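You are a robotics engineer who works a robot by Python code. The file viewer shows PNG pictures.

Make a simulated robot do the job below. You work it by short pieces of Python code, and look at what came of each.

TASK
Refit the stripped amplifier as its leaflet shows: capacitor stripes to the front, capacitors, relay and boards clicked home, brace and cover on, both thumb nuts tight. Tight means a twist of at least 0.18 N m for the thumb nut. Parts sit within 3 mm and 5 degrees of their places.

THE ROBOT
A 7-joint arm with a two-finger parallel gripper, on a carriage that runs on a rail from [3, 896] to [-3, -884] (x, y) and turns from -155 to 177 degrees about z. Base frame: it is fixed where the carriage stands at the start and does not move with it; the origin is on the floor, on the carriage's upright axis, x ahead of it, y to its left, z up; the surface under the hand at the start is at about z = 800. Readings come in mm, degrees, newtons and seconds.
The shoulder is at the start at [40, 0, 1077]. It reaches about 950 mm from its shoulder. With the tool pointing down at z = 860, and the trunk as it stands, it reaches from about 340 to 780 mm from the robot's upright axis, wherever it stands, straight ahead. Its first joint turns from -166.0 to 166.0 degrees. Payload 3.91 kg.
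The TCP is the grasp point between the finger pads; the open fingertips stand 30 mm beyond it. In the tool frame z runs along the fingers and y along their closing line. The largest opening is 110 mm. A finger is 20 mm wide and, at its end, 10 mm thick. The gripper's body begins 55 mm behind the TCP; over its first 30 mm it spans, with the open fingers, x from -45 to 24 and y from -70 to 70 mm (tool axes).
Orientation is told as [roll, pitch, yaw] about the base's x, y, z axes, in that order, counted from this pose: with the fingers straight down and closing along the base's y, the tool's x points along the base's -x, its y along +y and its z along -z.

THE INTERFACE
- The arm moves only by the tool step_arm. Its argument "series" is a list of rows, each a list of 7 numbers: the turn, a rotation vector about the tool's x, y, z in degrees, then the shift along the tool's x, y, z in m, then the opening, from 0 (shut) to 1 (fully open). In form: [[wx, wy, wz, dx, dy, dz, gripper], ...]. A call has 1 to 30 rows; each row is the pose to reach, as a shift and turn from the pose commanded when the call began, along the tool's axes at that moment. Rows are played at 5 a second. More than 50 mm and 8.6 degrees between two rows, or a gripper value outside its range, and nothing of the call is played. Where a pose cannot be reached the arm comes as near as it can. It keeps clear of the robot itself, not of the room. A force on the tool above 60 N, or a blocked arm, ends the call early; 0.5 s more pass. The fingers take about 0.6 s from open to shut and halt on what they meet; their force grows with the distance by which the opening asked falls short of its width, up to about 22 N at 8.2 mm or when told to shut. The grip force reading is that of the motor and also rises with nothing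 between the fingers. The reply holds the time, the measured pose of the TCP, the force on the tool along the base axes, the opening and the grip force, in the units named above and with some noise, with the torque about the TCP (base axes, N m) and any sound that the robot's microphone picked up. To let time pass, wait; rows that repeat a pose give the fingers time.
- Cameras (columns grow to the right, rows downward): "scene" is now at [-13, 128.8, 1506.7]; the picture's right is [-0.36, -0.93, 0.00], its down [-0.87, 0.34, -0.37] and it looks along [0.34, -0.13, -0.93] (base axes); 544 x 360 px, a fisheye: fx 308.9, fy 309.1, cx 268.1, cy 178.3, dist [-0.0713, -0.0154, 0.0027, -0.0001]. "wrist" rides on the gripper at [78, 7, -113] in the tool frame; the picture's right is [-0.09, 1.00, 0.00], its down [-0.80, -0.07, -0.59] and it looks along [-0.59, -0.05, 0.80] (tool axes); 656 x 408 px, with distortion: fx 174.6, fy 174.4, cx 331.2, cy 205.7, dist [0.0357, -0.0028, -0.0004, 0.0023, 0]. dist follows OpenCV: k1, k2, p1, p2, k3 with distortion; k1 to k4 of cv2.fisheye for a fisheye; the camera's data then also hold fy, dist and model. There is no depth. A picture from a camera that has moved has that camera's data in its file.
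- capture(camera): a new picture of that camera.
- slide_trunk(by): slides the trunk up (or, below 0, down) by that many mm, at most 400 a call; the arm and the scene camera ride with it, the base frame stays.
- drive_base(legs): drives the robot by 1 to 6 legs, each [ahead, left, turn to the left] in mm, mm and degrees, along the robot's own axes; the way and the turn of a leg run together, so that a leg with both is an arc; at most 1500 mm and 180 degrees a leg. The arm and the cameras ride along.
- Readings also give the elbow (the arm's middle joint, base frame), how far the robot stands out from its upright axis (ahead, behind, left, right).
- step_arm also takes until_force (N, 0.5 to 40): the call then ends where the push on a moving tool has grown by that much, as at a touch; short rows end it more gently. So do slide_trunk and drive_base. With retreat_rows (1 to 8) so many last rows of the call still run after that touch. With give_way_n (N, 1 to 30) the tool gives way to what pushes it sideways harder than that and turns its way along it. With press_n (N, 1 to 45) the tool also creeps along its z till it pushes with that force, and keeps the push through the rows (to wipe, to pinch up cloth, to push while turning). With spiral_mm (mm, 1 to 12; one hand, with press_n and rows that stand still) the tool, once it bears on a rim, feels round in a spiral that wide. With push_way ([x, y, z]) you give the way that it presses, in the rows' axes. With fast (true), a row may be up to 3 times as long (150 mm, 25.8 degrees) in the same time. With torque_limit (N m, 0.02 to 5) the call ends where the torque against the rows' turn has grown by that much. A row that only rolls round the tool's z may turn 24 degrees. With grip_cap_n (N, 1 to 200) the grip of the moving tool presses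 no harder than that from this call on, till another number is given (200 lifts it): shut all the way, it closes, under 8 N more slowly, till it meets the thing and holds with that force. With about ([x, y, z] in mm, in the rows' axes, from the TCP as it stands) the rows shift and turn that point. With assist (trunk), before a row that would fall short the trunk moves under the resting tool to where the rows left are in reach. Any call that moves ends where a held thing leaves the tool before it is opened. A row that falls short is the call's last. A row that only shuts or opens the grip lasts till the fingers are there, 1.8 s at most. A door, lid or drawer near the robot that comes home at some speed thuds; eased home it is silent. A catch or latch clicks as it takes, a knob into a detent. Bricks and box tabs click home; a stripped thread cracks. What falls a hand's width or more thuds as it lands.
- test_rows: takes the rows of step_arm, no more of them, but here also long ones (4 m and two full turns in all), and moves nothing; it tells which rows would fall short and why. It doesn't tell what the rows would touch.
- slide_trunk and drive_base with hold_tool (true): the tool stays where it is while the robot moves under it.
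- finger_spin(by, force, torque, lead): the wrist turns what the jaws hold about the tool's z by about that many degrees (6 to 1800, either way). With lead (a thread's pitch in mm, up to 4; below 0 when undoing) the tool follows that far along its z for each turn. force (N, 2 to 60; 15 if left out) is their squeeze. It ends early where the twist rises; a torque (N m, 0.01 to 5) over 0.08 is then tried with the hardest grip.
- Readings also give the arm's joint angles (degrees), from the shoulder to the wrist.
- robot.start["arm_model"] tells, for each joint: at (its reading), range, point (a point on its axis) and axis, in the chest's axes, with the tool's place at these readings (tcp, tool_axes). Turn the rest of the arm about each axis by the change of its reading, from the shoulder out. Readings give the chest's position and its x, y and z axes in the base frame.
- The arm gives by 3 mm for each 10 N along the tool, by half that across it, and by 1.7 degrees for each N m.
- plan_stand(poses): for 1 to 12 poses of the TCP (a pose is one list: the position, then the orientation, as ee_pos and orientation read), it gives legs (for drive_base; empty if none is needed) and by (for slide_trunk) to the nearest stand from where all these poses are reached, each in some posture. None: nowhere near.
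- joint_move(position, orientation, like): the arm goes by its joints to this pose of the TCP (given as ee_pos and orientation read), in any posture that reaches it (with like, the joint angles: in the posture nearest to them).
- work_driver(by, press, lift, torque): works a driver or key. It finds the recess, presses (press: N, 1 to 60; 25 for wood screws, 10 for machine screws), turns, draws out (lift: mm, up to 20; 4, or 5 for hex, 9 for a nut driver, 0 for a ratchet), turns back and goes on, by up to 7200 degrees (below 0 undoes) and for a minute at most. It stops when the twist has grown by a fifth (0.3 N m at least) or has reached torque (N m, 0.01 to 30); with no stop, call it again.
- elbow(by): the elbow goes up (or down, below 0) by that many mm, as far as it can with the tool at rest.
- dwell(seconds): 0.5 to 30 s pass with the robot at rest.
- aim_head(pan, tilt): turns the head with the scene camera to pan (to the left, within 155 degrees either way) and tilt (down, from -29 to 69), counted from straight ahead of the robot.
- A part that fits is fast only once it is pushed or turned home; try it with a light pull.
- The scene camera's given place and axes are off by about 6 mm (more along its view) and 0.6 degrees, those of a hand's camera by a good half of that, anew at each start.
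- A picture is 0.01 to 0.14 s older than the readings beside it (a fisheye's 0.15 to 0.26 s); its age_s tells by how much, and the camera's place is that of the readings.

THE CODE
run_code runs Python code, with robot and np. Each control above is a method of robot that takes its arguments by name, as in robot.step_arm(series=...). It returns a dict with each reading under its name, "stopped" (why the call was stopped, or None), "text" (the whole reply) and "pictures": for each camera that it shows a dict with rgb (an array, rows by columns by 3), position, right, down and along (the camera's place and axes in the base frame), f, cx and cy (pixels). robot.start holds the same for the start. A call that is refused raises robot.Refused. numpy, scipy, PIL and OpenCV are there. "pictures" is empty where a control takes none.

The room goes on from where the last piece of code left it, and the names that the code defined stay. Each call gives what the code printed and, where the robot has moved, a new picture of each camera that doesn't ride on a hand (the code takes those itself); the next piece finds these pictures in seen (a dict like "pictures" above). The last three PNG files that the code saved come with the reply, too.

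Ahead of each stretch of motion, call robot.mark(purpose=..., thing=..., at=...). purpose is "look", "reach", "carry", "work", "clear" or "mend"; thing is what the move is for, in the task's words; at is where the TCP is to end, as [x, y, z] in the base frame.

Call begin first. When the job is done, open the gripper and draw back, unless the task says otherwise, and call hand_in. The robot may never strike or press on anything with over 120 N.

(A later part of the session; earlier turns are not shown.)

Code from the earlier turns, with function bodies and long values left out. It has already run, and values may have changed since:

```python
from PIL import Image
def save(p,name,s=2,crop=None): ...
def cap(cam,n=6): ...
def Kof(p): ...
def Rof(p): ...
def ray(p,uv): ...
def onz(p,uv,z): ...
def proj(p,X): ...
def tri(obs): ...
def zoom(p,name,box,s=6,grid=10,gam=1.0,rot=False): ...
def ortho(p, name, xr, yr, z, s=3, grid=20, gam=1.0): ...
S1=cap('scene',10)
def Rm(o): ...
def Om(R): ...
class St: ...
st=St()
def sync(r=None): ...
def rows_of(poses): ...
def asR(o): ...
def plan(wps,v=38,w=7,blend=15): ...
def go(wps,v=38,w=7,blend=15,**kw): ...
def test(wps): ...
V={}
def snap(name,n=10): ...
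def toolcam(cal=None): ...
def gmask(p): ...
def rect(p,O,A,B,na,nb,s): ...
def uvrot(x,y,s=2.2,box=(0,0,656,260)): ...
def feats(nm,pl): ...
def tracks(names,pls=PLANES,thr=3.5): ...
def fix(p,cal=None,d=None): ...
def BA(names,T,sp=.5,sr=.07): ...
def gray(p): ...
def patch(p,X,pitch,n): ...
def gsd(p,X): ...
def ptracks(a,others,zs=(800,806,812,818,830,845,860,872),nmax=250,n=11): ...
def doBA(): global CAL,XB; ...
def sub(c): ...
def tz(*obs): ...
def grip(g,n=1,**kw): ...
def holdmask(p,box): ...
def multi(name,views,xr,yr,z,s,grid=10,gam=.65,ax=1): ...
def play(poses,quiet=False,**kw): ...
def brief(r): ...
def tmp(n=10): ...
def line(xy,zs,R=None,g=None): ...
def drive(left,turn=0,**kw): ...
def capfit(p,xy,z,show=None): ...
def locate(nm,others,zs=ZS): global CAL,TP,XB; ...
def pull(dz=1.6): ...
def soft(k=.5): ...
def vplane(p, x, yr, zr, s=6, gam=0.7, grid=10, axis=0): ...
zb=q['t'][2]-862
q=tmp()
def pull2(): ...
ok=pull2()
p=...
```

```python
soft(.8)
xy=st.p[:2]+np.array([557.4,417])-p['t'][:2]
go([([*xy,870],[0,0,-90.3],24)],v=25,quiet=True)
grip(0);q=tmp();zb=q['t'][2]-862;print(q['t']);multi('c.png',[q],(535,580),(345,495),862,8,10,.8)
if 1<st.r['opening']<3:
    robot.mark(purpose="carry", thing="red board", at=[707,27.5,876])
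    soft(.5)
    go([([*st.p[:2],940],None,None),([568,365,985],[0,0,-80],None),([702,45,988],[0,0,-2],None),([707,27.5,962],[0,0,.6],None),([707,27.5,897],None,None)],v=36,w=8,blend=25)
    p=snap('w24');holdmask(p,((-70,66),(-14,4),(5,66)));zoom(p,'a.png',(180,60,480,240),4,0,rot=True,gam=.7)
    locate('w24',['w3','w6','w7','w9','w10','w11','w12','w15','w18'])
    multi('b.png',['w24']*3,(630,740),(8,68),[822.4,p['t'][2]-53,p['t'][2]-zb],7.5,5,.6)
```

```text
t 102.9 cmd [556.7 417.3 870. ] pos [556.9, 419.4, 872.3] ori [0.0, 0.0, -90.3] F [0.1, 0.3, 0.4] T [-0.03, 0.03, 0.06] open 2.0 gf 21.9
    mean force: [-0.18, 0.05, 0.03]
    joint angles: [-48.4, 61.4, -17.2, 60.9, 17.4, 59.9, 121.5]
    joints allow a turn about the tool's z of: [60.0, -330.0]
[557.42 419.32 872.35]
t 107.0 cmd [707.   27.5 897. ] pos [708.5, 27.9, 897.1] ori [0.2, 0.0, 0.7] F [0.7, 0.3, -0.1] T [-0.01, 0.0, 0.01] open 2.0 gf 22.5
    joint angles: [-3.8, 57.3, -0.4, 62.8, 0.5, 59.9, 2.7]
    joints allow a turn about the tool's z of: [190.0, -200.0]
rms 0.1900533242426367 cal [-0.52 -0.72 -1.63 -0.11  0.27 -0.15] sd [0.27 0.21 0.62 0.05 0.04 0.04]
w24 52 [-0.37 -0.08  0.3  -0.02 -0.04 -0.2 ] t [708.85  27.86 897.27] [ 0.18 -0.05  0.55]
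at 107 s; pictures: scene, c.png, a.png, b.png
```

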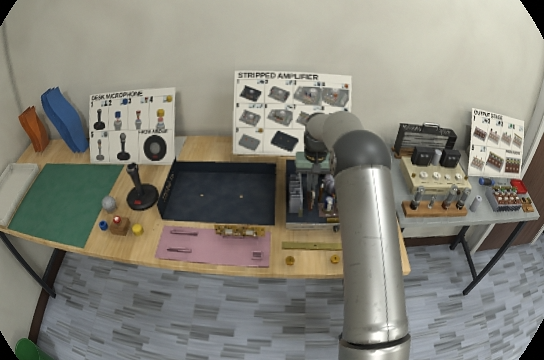

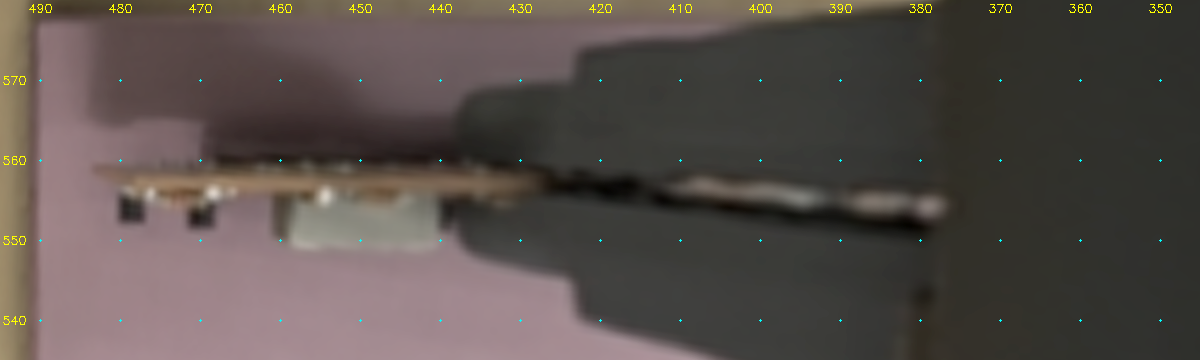

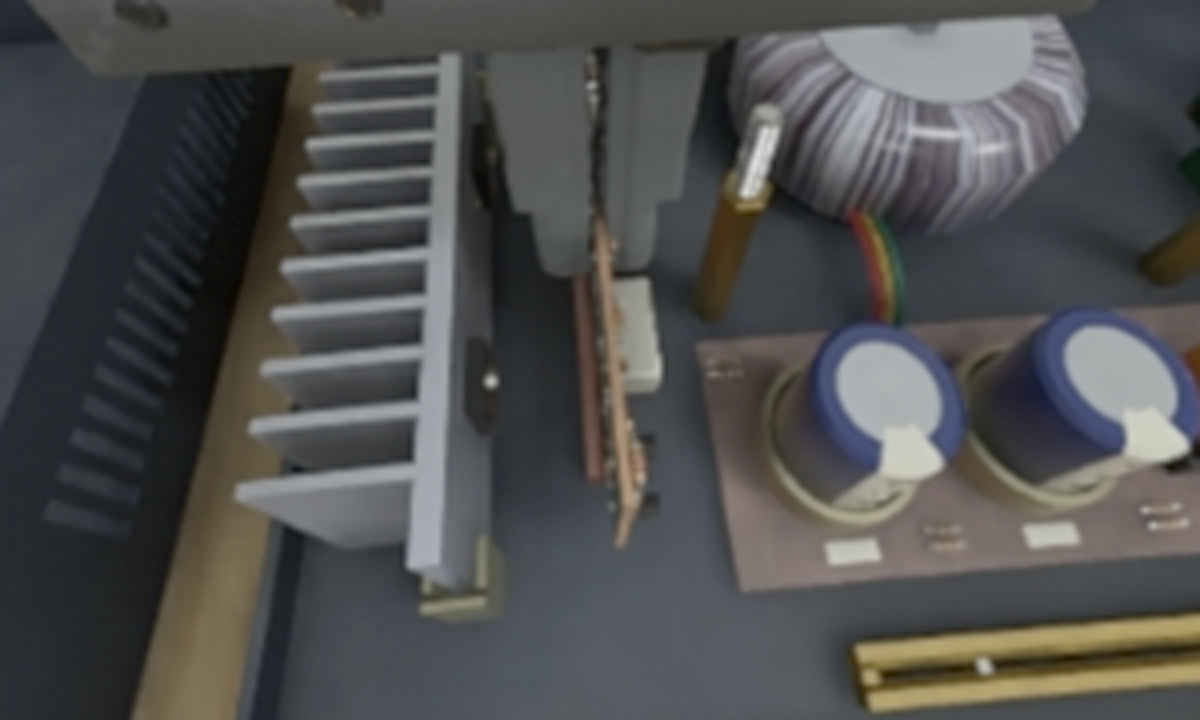

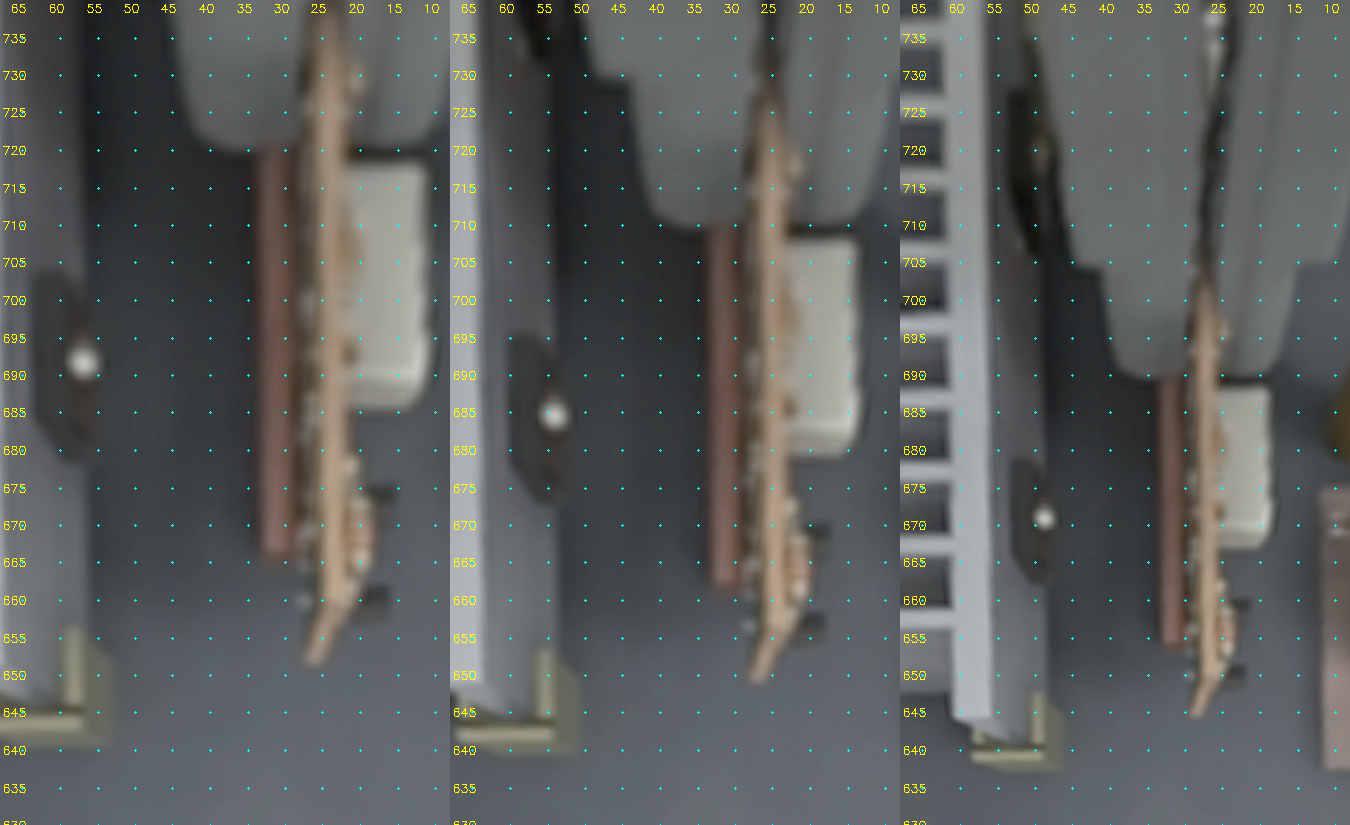

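```python
robot.mark(purpose="work", thing="red board", at=[705,28,878])
e0=np.array(st.r['ee_pos'][:2]);want=np.array([-3.9,.4])
play(line(st.p[:2]+want,(894,891)))
q=tmp(3);got=((np.array(st.r['ee_pos'][:2])-e0)+(q['t1']-p['t1'])[:2])/2;print(got)
r=play(line(st.p[:2]+.7*(want-got),(888,885,882,879,876,874,872,870)),until_force=24)
q=tmp();zoom(q,'a.png',(180,60,480,240),4,0,rot=True,gam=.7)
```

```text
t 107.8 cmd [703.1  27.9 891. ] pos [703.2, 29.1, 891.1] ori [0.1, 0.0, 0.7] F [0.5, 0.8, -0.1] T [-0.01, 0.03, 0.0] open 2.0 gf 22.0
    joint angles: [-3.9, 56.9, -0.4, 64.6, 0.5, 58.4, 2.7]
    joints allow a turn about the tool's z of: [190.0, -200.0]
[-5.6  1.2]
t 109.6 cmd [704.3  27.3 870. ] pos [704.7, 27.8, 876.8] ori [0.1, -0.1, 0.7] F [1.6, -0.9, 10.2] T [-0.04, 0.19, 0.02] open 2.0 gf 22.1
    joint angles: [-3.9, 58.5, -0.4, 64.1, 0.5, 57.3, 2.7]
    joints allow a turn about the tool's z of: [190.0, -200.0]
    heard: snap
at 110 s; pictures: scene, a.png
```

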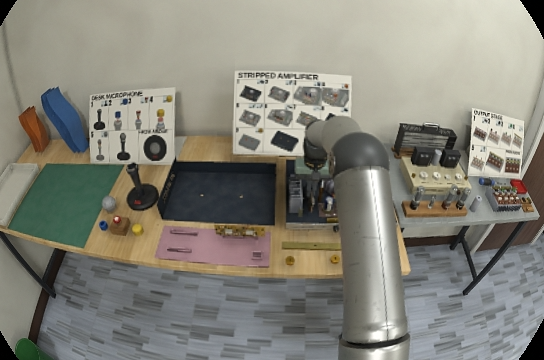

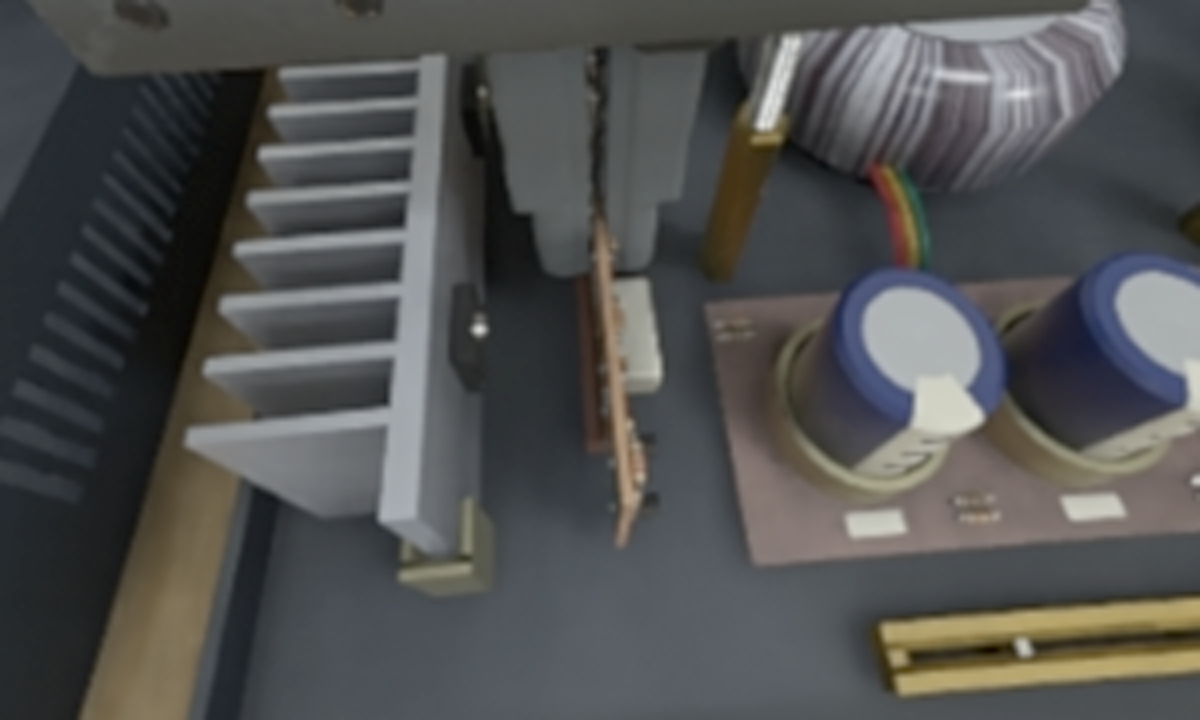

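```python
ok=pull2();print(ok)
if ok:
    robot.mark(purpose="clear", thing="red board", at=[705,28,945])
    grip(14,quiet=True);soft(.8)
    robot.mark(purpose="reach", thing="yellow board", at=[557.5,241.5,870])
    go([([*st.p[:2],938],None,None),([690,55,962],[0,0,8],18),([563,232,940],[0,0,86],28),([557.5,241.5,910],[0,0,89.7],None)],v=40,w=8,blend=25)
    p=snap('w25');zoom(p,'a.png',(0,0,656,260),2.2,0,rot=True,gam=.8)
    multi('b.png',[p],(530,590),(160,325),862,8,10,.8);print(p['t'])
```

```text
t 110.3 cmd [704.3  27.3 876.8] pos [704.7, 27.8, 876.8] ori [0.1, -0.1, 0.8] F [2.6, -1.6, -2.2] T [-0.05, -0.06, 0.0] open 2.0 gf 22.0
    mean force: [2.81, -1.59, -1.39]
    joint angles: [-3.9, 58.3, -0.4, 64.4, 0.5, 57.2, 2.8]
    joints allow a turn about the tool's z of: [190.0, -200.0]
t 111.0 cmd [704.3  27.3 877.9] pos [704.7, 27.8, 876.8] ori [0.1, -0.2, 0.8] F [7.4, -1.8, -6.7] T [-0.06, -0.08, 0.01] open 2.0 gf 22.1
    mean force: [6.87, -1.6, -6.22]
    joint angles: [-3.9, 58.2, -0.4, 64.5, 0.5, 57.1, 2.8]
    joints allow a turn about the tool's z of: [190.0, -200.0]
True
t 115.8 cmd [557.5 241.5 910. ] pos [557.2, 242.2, 912.8] ori [-0.2, 0.2, 89.9] F [1.0, 0.0, -0.3] T [0.01, 0.0, 0.0] open 27.8 gf 0.2
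    joint angles: [-13.2, 44.4, 19.4, 89.1, -18.0, 49.5, -50.4]
    joints allow a turn about the tool's z of: [270.0, -150.0]
[558.09 242.57 912.53]
at 116 s; pictures: scene, a.png, b.png
```

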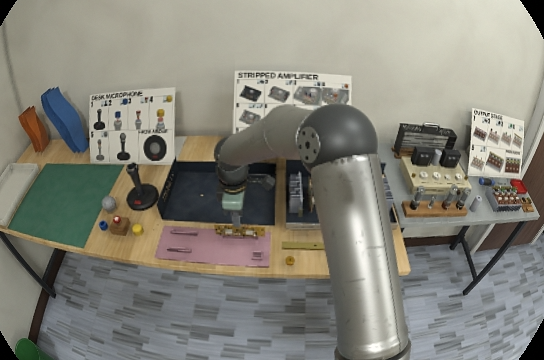

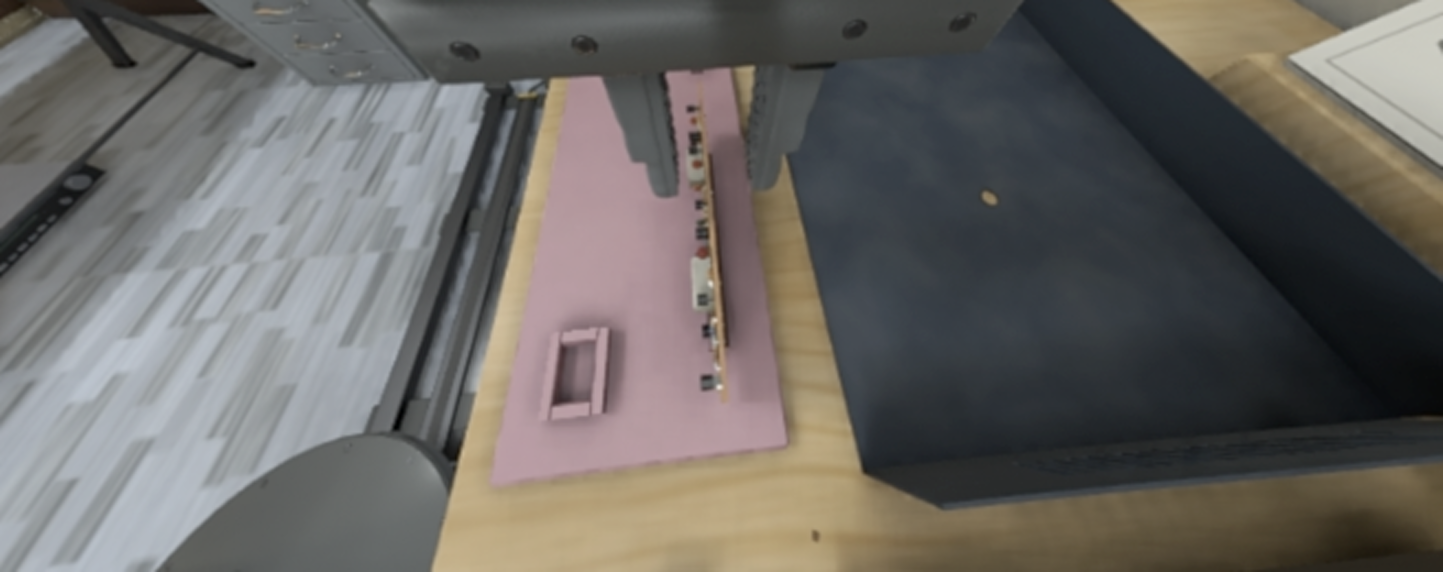

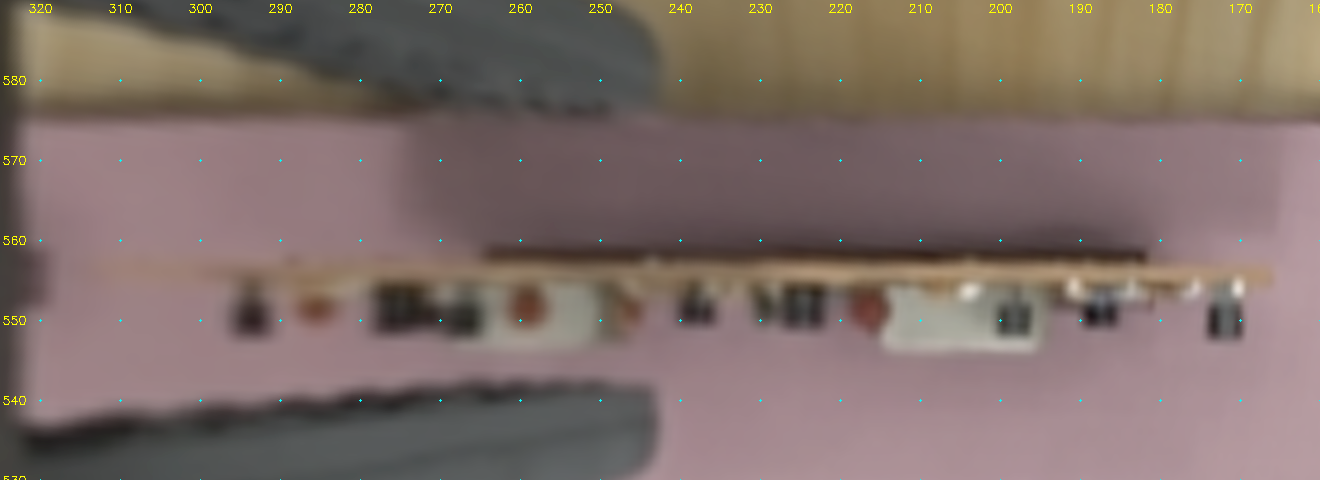

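```python
Image.fromarray(np.vstack([vplane(V['w4'],557.5,(155,325),(795,870)),vplane(V['w14'],556.5,(155,325),(795,870)),vplane(V['w19'],556,(155,325),(795,870))])).save('a.png')
soft(.8)
xy=st.p[:2]+np.array([556.2,240])-p['t'][:2]
go([([*xy,871],[0,0,89.6],24)],v=25,quiet=True)
grip(0);q=tmp();zb=q['t'][2]-862;print(q['t']);multi('c.png',[q],(535,580),(155,305),862,8,10,.8)
```

```text
t 117.4 cmd [555.4 239.5 871. ] pos [556.6, 239.3, 873.6] ori [0.2, -0.4, 89.3] F [0.5, 0.0, -0.2] T [-0.03, -0.03, 0.09] open 2.2 gf 21.8
    mean force: [0.0, 0.21, 0.13]
    joint angles: [-13.3, 47.7, 18.5, 90.1, -18.7, 45.2, -49.8]
    joints allow a turn about the tool's z of: [270.0, -150.0]
[556.7  239.31 873.49]
at 117 s; pictures: scene, a.png, c.png
```

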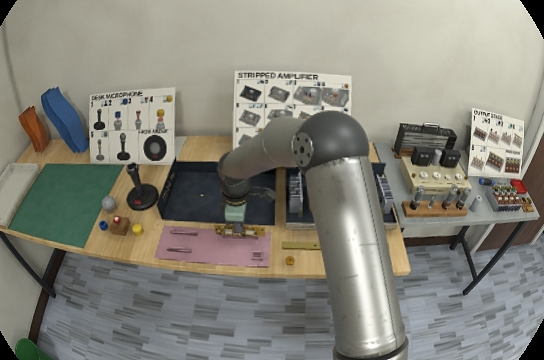

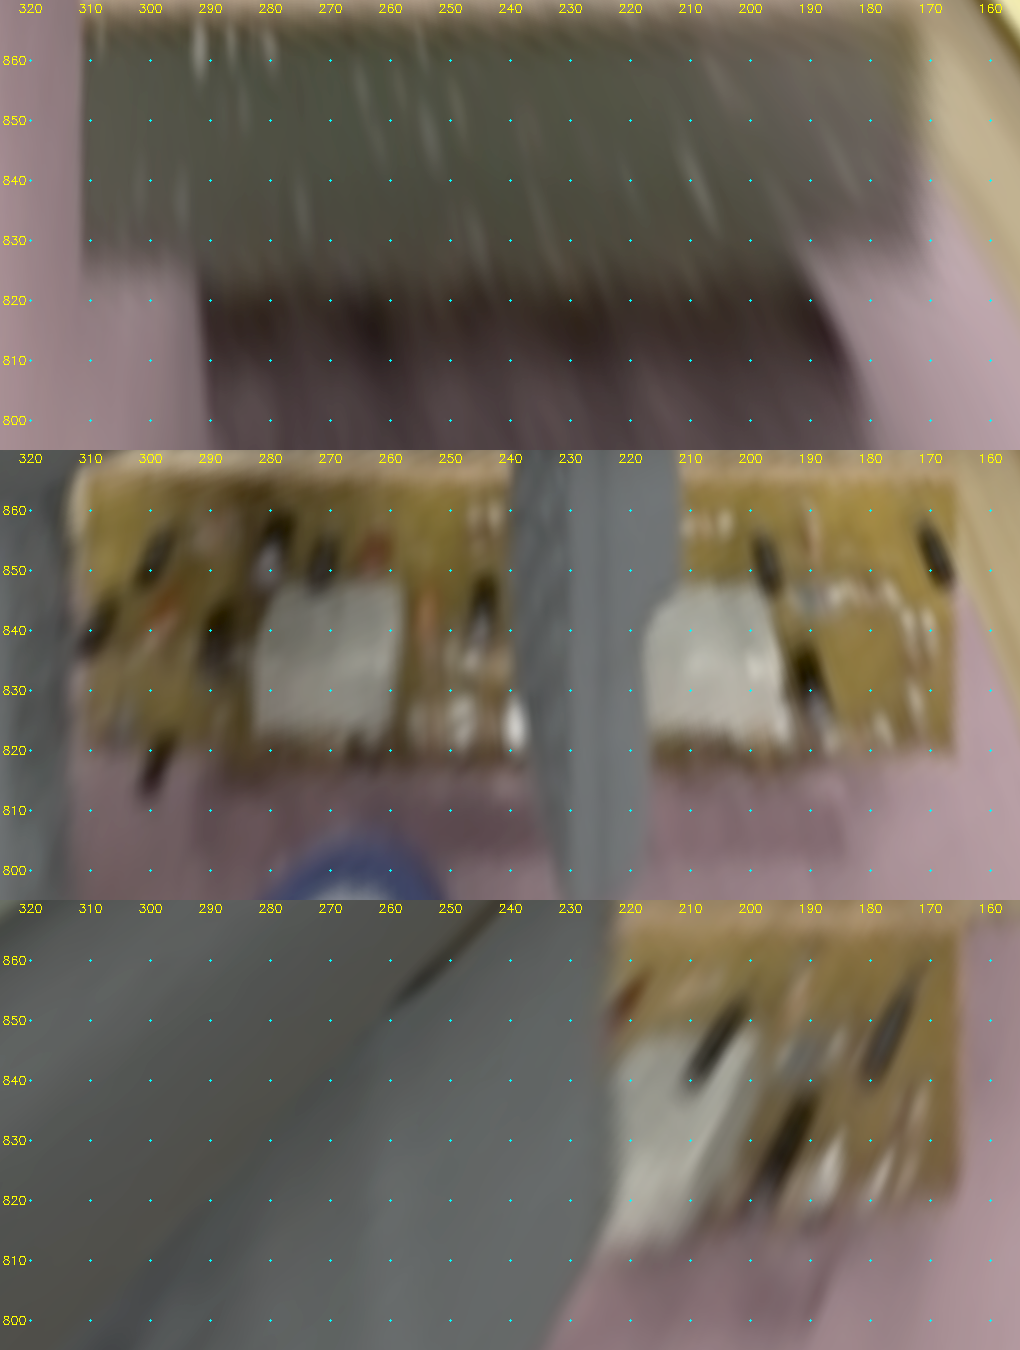

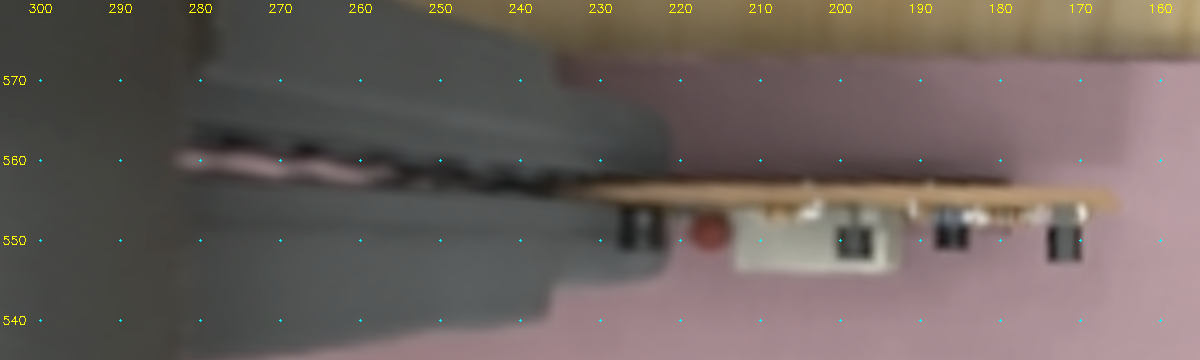

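```python
robot.mark(purpose="carry", thing="yellow board", at=[625,-74.6,878])
soft(.7)
go([([*st.p[:2],935],None,None),([565,200,968],None,None),([620,-52,968],[0,0,90.5],None),([624.8,-74.6,945],None,None),([624.8,-74.6,899],None,None)],v=36,w=8,blend=25)
p=snap('w26');holdmask(p,((-76,76),(-4,14),(5,70)));zoom(p,'a.png',(180,40,480,240),4,0,rot=True,gam=.7)
locate('w26',['w3','w6','w9','w10','w11','w12','w15','w18','w20','w22'])
multi('b.png',['w26']*3,(605,645),(-170,-50),[822.4,p['t'][2]-54,p['t'][2]-zb],8,5,.6,0)
```

```text
t 120.6 cmd [624.8 -74.6 899. ] pos [625.3, -74.2, 898.5] ori [0.2, -0.1, 90.3] F [-0.4, 0.2, -0.6] T [-0.03, -0.01, -0.04] open 2.2 gf 22.2
    joint angles: [17.8, 46.7, 18.0, 86.7, -17.1, 49.5, -84.0]
    joints allow a turn about the tool's z of: [300.0, -110.0]
rms 0.16571764752691132 cal [-0.55 -0.65 -1.72 -0.11  0.26 -0.16] sd [0.25 0.2  0.61 0.05 0.04 0.04]
w26 47 [-0.12  0.05  0.46  0.02 -0.   -0.03] t [625.61 -73.68 898.82] [ 0.2  -0.12 90.24]
at 121 s; pictures: scene, a.png, b.png
```

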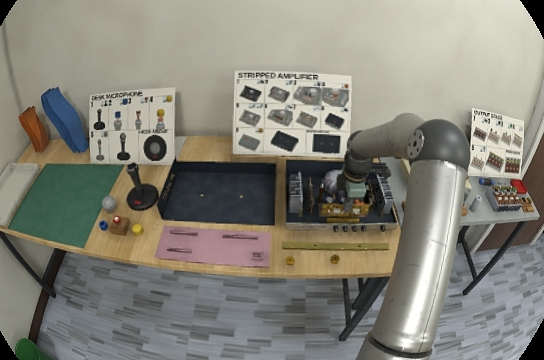

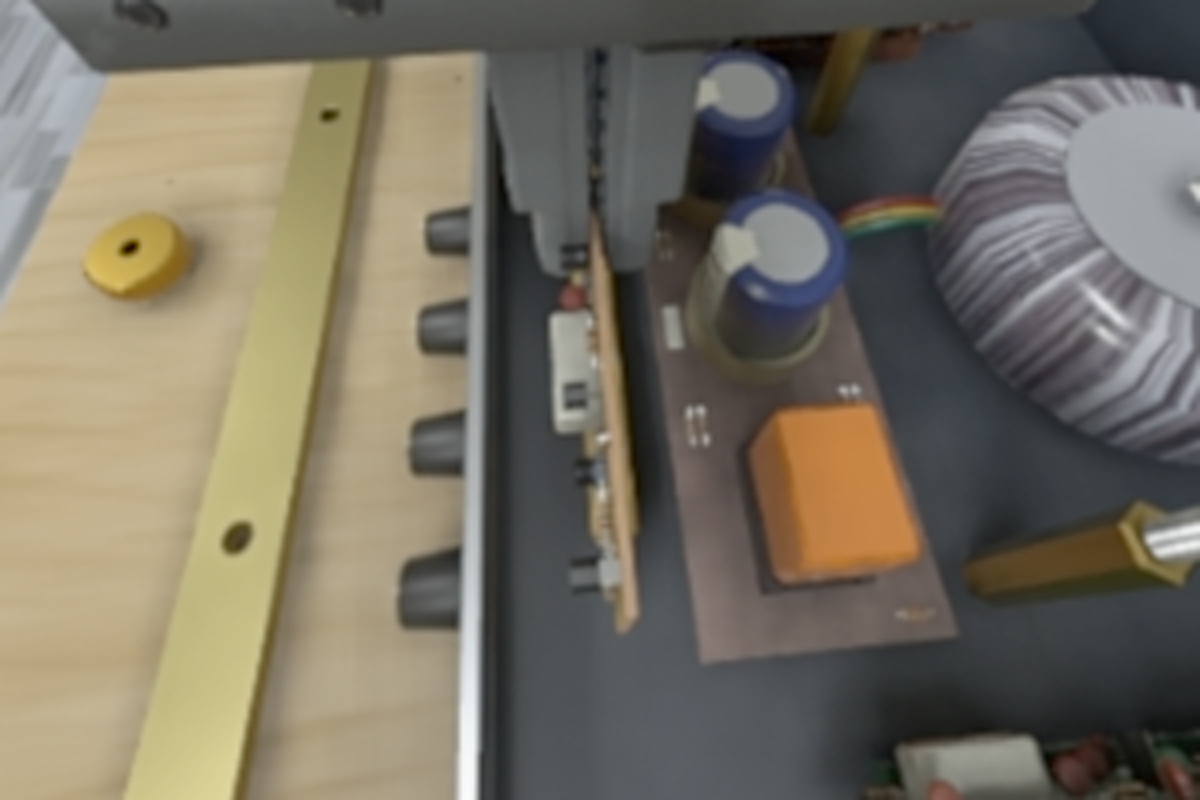

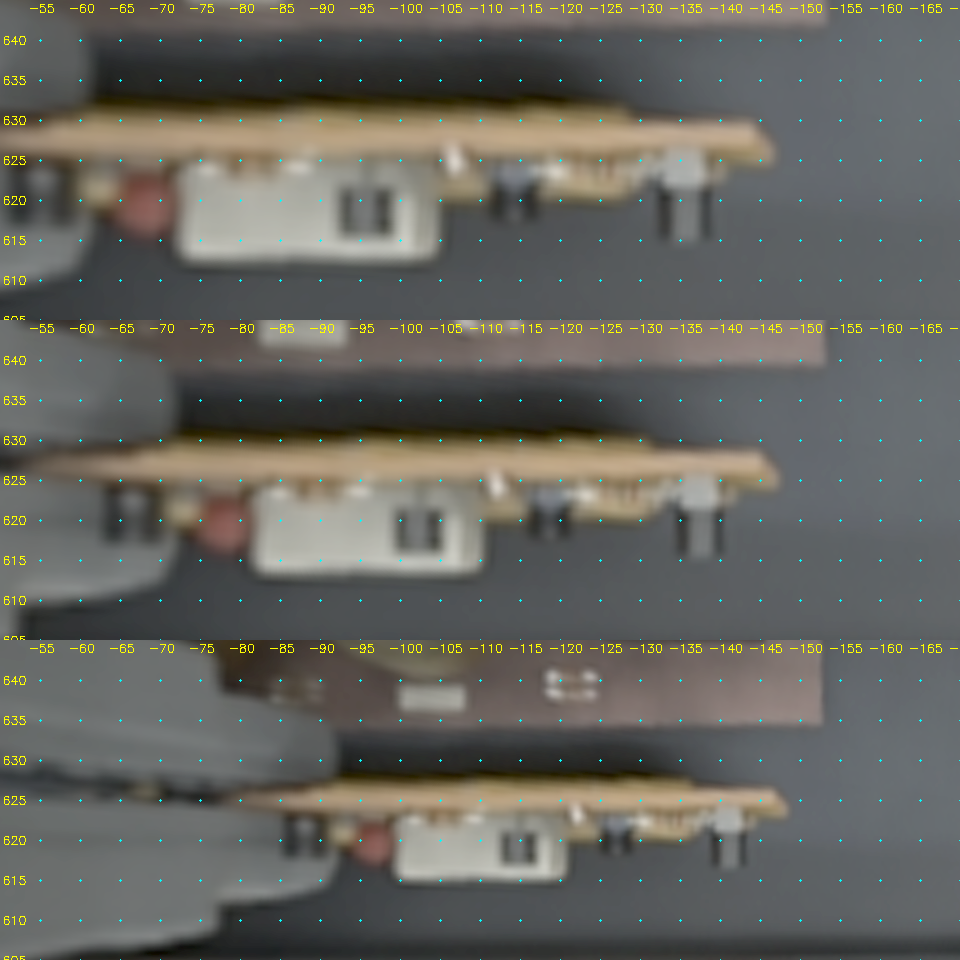

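```python
robot.mark(purpose="work", thing="yellow board", at=[625,-75,878])
r=play(line(st.p[:2]+[0,-1],(895,891,887,884,881,878,876,874,872),R=[0,0,90.8]),until_force=24)
q=tmp();zoom(q,'a.png',(180,40,480,240),4,0,rot=True,gam=.7)
multi('b.png',['w0','w18'],(460,565),(-235,130),804,3.8,20,.9,0)
```

```text
t 122.8 cmd [624.8 -75.6 872. ] pos [625.7, -74.9, 877.0] ori [0.0, -0.3, 90.7] F [0.5, -1.0, 14.1] T [0.16, 0.0, -0.02] open 2.2 gf 21.9
    joint angles: [17.7, 48.9, 17.7, 86.8, -17.7, 47.1, -84.2]
    joints allow a turn about the tool's z of: [310.0, -110.0]
    heard: snap
at 123 s; pictures: scene, a.png, b.png
```

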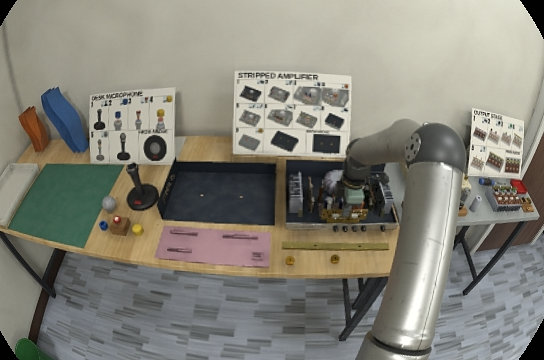

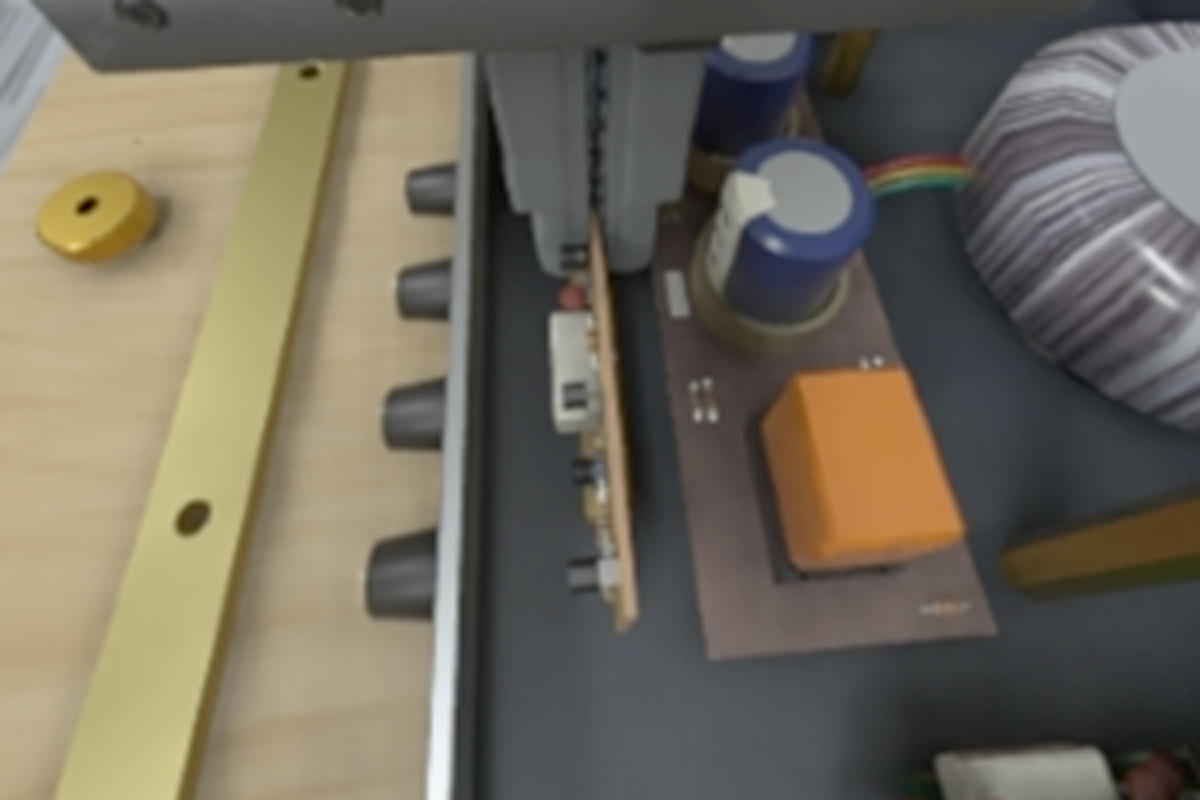

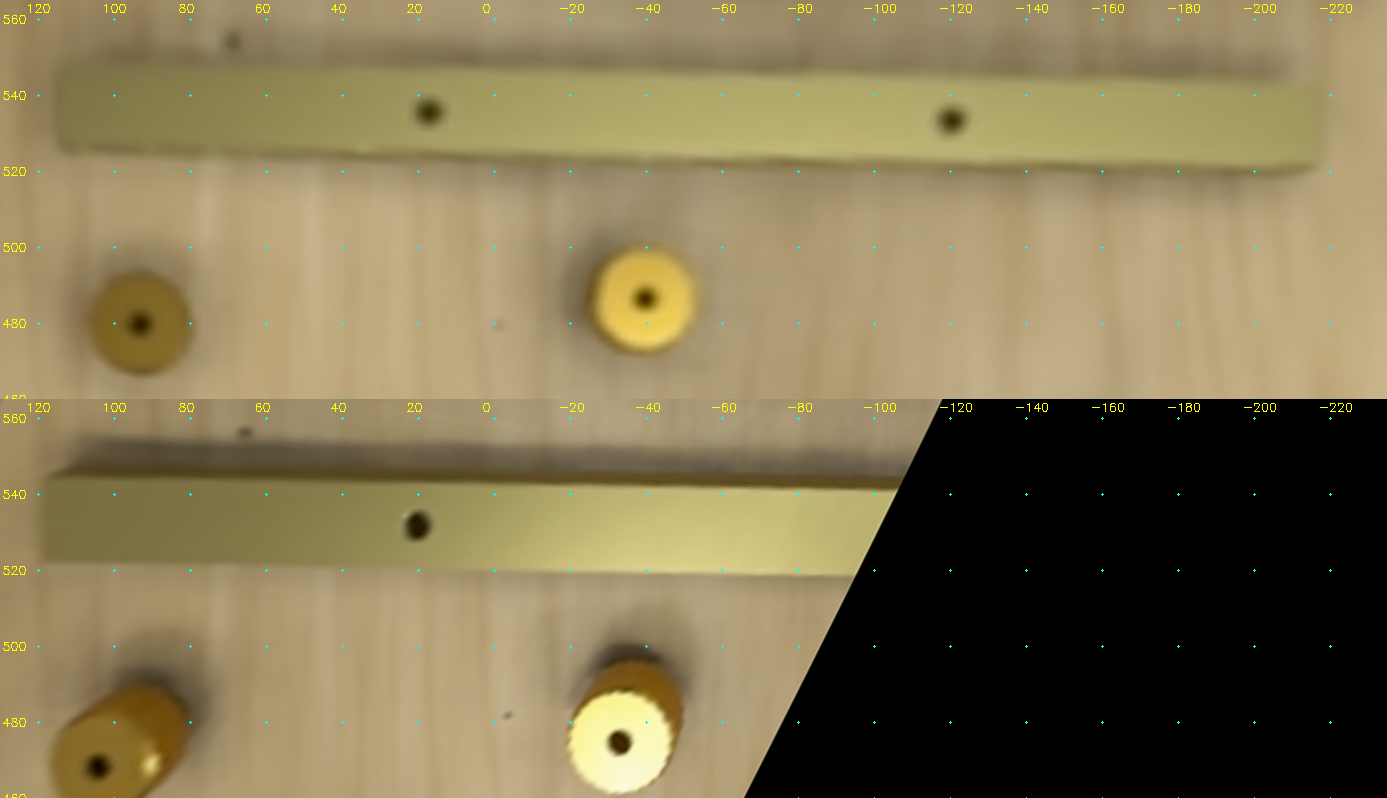

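```python
ok=pull2();print(ok)
def blob(p,X,sign=-1,R=7,s=5):
    X=np.array(X,float)
    for it in range(4):
        a=ortho(p,None,(X[0]-R,X[0]+R),(X[1]-R,X[1]+R),X[2],s,0).astype(float)[...,0]*sign
        i,j=np.mgrid[:a.shape[0],:a.shape[1]];rr=np.hypot(i/s-R,j/s-R)
        bg=np.median(a[(rr>R-1.5)&(rr<R)]);pk=a[rr<R].max();w=np.clip((a-bg)/(pk-bg+1e-6)-.35,0,.3)*(rr<R)
        if w.sum()==0:return None
        X=X+[R-(w*i).sum()/w.sum()/s,R-(w*j).sum()/w.sum()/s,0]
    return X
def vis(p,X):
    u=proj(p,X)[0];gray(p)
    return 6<u[0]<650 and 6<u[1]<400 and p['gm'][int(u[1])-4:int(u[1])+5,int(u[0])-4:int(u[0])+5].min()>0
def tblob(X,views,sign=-1,R=7):
    for it in range(3):
        ob=[(a,blob(V[a],X,sign,R)) for a in views if vis(V[a],X)];ob=[o for o in ob if o[1] is not None]
        X,e=tz(*ob)
        if it: views=[o[0] for o,k in zip(ob,e) if k<max(1,2.5*np.median(e))]
    print(X,dict(zip([o[0] for o in ob],e)));return X
al=['w0','w4','w13','w14','w15','w18','w19','w20','w26']
H1=tblob((533.5,17.5,808),al);H2=tblob((531.5,-118,808),al);N1=tblob((478.5,92,815),al);N2=tblob((485,-37,815),al)
cv=['w3','w4','w6','w7','w8','w9','w16','w19','w21','w23','w25']
C1=tblob((727,257,801),cv,1,9);C2=tblob((727,392,801),['w9','w16','w17','w21','w23','w25'],1,9)
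A=np.hstack([ortho(V[v],None,(695,725),(-21,9),907,8,5,.7) for v in ['w3','w6','w10','w12','w15','w24']])
B=np.hstack([ortho(V[v],None,(695,725),(-156,-126),907,8,5,.7) for v in ['w3','w6','w10','w18','w20','w22']])
Image.fromarray(np.vstack([A,B])).save('a.png')
```

```text
t 123.5 cmd [624.8 -75.6 880.6] pos [625.6, -74.9, 877.0] ori [0.0, -0.4, 90.7] F [7.1, -0.3, -5.6] T [0.11, -0.09, -0.04] open 2.2 gf 22.5
    mean force: [6.91, -0.3, -6.07]
    joint angles: [17.8, 48.6, 17.7, 87.1, -17.7, 47.0, -84.2]
    joints allow a turn about the tool's z of: [310.0, -110.0]
True
[533.86  17.56 808.45] {'w0': 0.36, 'w4': 0.28, 'w13': 0.19, 'w18': 0.07, 'w26': 0.05}
[ 532.01 -118.66  808.87] {'w0': 0.23, 'w15': 0.21, 'w20': 0.2, 'w26': 0.26}
[478.81  91.79 816.7 ] {'w0': 0.16, 'w4': 0.81, 'w13': 1.15, 'w14': 1.83, 'w18': 0.5, 'w19': 1.41}
[484.85 -37.28 816.88] {'w0': 0.26, 'w18': 0.36, 'w26': 0.28}
[731.12 254.47 801.7 ] {'w3': 0.12, 'w4': 0.36, 'w6': 0.15, 'w7': 0.06, 'w8': 0.13, 'w9': 0.08, 'w25': 1.0}
[730.57 391.14 801.75] {'w9': 0.45, 'w17': 0.21, 'w21': 0.4, 'w23': 0.34}
at 124 s; pictures: scene, a.png
```

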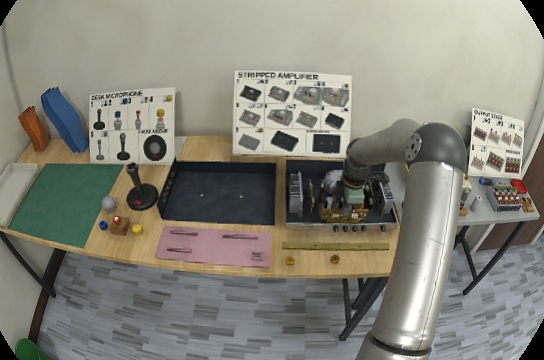

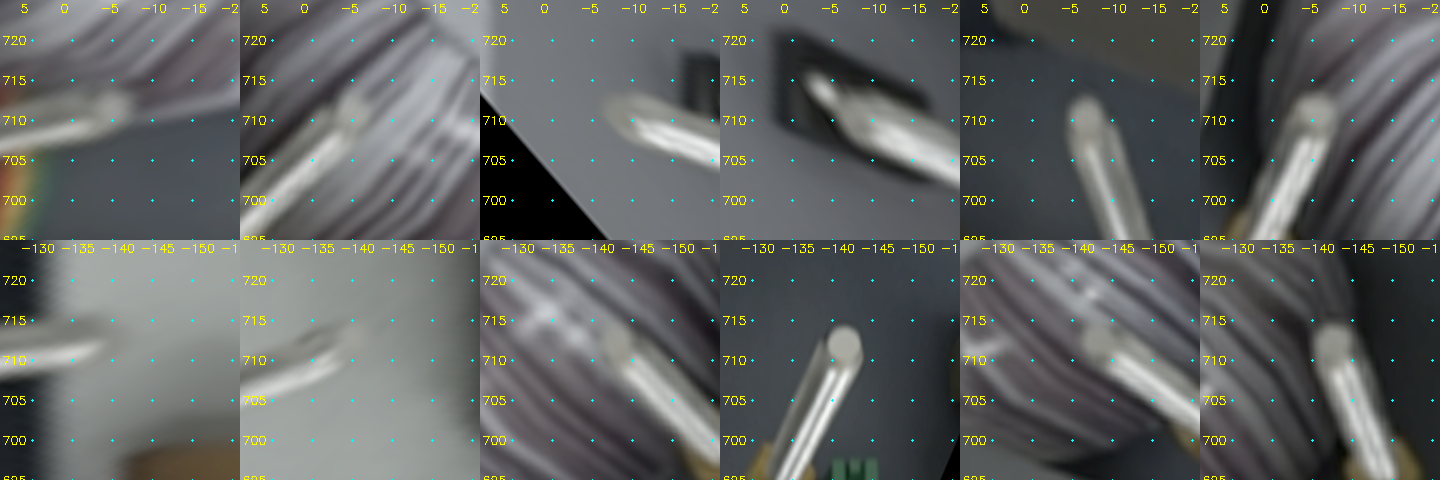

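```python
SL,e=tz(('w3',(711.3,-5,907)),('w6',(710.7,-4.7,907)),('w10',(711,-8.7,907)),('w15',(710.6,-6.7,907)),('w24',(710.7,-5.3,907)));print(SL,e)
SR,e=tz(('w10',(712,-143.2,907)),('w18',(712,-141.6,907)),('w20',(712.2,-143.2,907)),('w22',(712.3,-142.5,907)));print(SR,e)
robot.mark(purpose="clear", thing="yellow board", at=[625,-75,920])
grip(16,quiet=True);soft(.8)
robot.mark(purpose="reach", thing="brace", at=[533,-50.5,832])
go([([*st.p[:2],920],None,None),([575,-62,925],[0,0,90],36),([537,-51.5,895],[0,0,89.3],42),([533,-50.5,862],None,None)],v=34,w=8,blend=20)
p=snap('w27');zoom(p,'a.png',(0,0,656,260),2.2,0,rot=True,gam=.8)
print(p['t'],blob(p,H2),blob(p,H1))
```

```text
[711.85  -6.06 905.49] [0.4, 0.31, 0.31, 0.38, 0.26]
[ 713.07 -142.19  905.54] [0.25, 0.17, 0.23, 0.39]
t 126.7 cmd [533.  -50.5 862. ] pos [531.7, -51.2, 862.9] ori [-0.1, 0.1, 89.3] F [0.0, -0.6, 0.0] T [-0.05, 0.02, 0.01] open 41.6 gf 0.1
    joint angles: [16.9, 39.6, 16.2, 108.7, -18.9, 34.1, -77.7]
    joints allow a turn about the tool's z of: [320.0, -130.0]
[532.22 -51.19 862.93] [ 532.32 -118.53  808.87] [534.53  17.32 808.45]
at 127 s; pictures: scene, a.png
```

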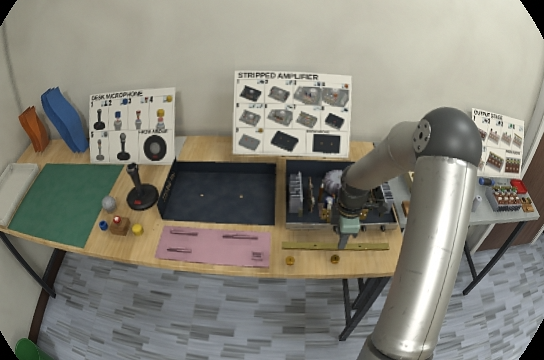

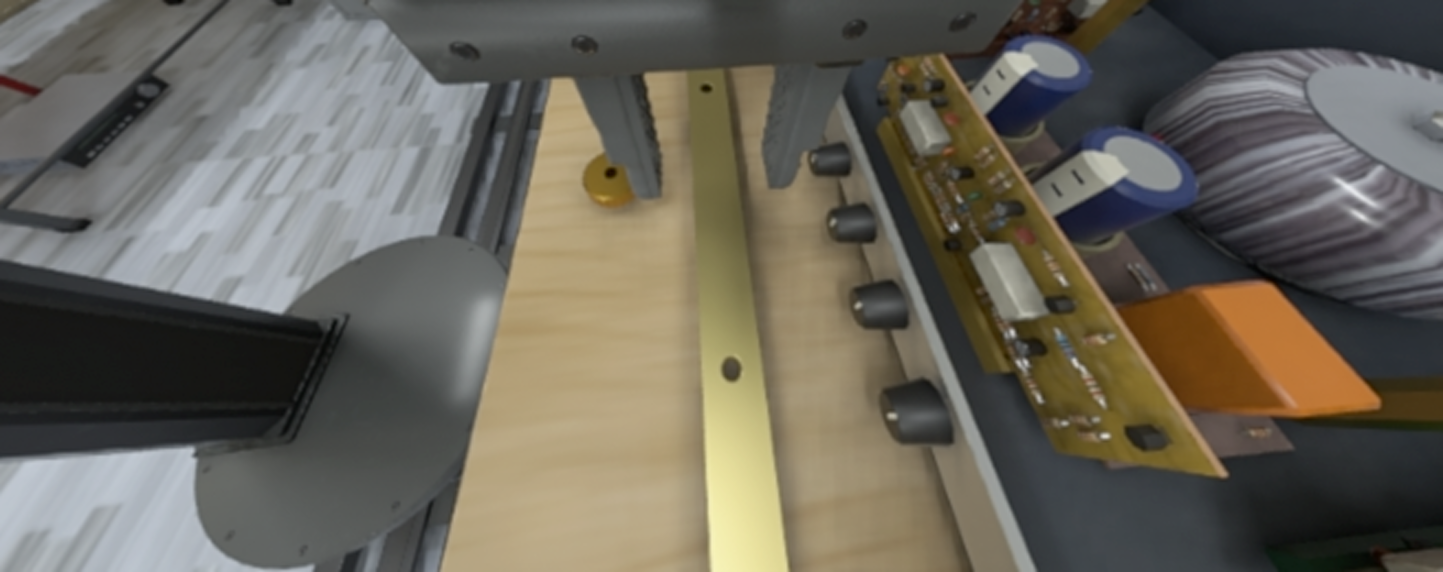

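```python
soft(.8)
xy=st.p[:2]+np.array([533.3,-50.5])-p['t'][:2];z=st.p[2]+831.3-p['t'][2]
play(line(xy,(855,845,838),g=34),quiet=True)
play(line(xy,(z+3,z),g=34),until_force=4)
grip(0);q=tmp();zbr=q['t'][2]-808.7;print(q['t'],blob(q,H2))
if 19<st.r['opening']<24:
    robot.mark(purpose="carry", thing="brace", at=[712.4,-74,908])
    soft(.6)
    go([([*st.p[:2],900],None,None),([560,-55,950],None,None),([695,-73,958],[0,0,90.5],None),([712.4,-74.1,944],None,None)],v=32,blend=25)
    p=snap('w28');holdmask(p,((-170,140),(-13,13),(21,33)));zoom(p,'a.png',(0,0,656,260),2.2,0,rot=True,gam=.8)
    locate('w28',['w3','w6','w9','w10','w11','w12','w18','w20','w22','w26','w27'])
    multi('b.png',['w28','w28'],(690,735),(-190,-30),[p['t'][2]-zbr,905.5],8,10,.8,0)
    print(blob(p,(713,-142,p['t'][2]-zbr)))
```

```text
t 128.4 cmd [533.  -50.4 831.1] pos [531.4, -49.6, 830.6] ori [0.1, 0.2, 89.3] F [-0.4, -0.5, 1.0] T [-0.01, 0.03, 0.0] open 33.8 gf 0.1
    joint angles: [15.6, 43.5, 14.7, 108.1, -20.2, 31.1, -76.5]
    joints allow a turn about the tool's z of: [320.0, -130.0]
t 129.0 cmd [533.  -50.4 831.1] pos [531.4, -49.7, 830.7] ori [0.1, 0.2, 89.3] F [0.2, 0.1, 0.7] T [0.03, 0.01, -0.03] open 21.3 gf 22.2
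    mean force: [0.16, 0.09, 0.22]
    joint angles: [15.6, 43.5, 14.7, 108.1, -20.2, 31.2, -76.5]
    joints allow a turn about the tool's z of: [320.0, -130.0]
[531.96 -49.42 831.42] [ 530.41 -118.13  808.87]
t 131.6 cmd [712.4 -74.1 944. ] pos [711.9, -72.8, 943.4] ori [0.0, 0.2, 90.4] F [-0.2, 0.3, -2.3] T [-0.04, 0.01, -0.01] open 21.4 gf 22.4
    joint angles: [14.0, 56.1, 18.7, 59.6, -17.1, 66.7, -86.7]
    joints allow a turn about the tool's z of: [290.0, -100.0]
rms 0.16440430438859513 cal [-0.54 -0.66 -1.61 -0.13  0.25 -0.15] sd [0.23 0.19 0.61 0.05 0.04 0.04]
w28 29 [ 0.48  0.21 -0.38  0.02  0.02  0.01] t [712.9  -73.31 943.62] [ 0.02  0.15 90.42]
[ 712.71 -141.96  920.9 ]
at 132 s; pictures: scene, a.png, b.png
```

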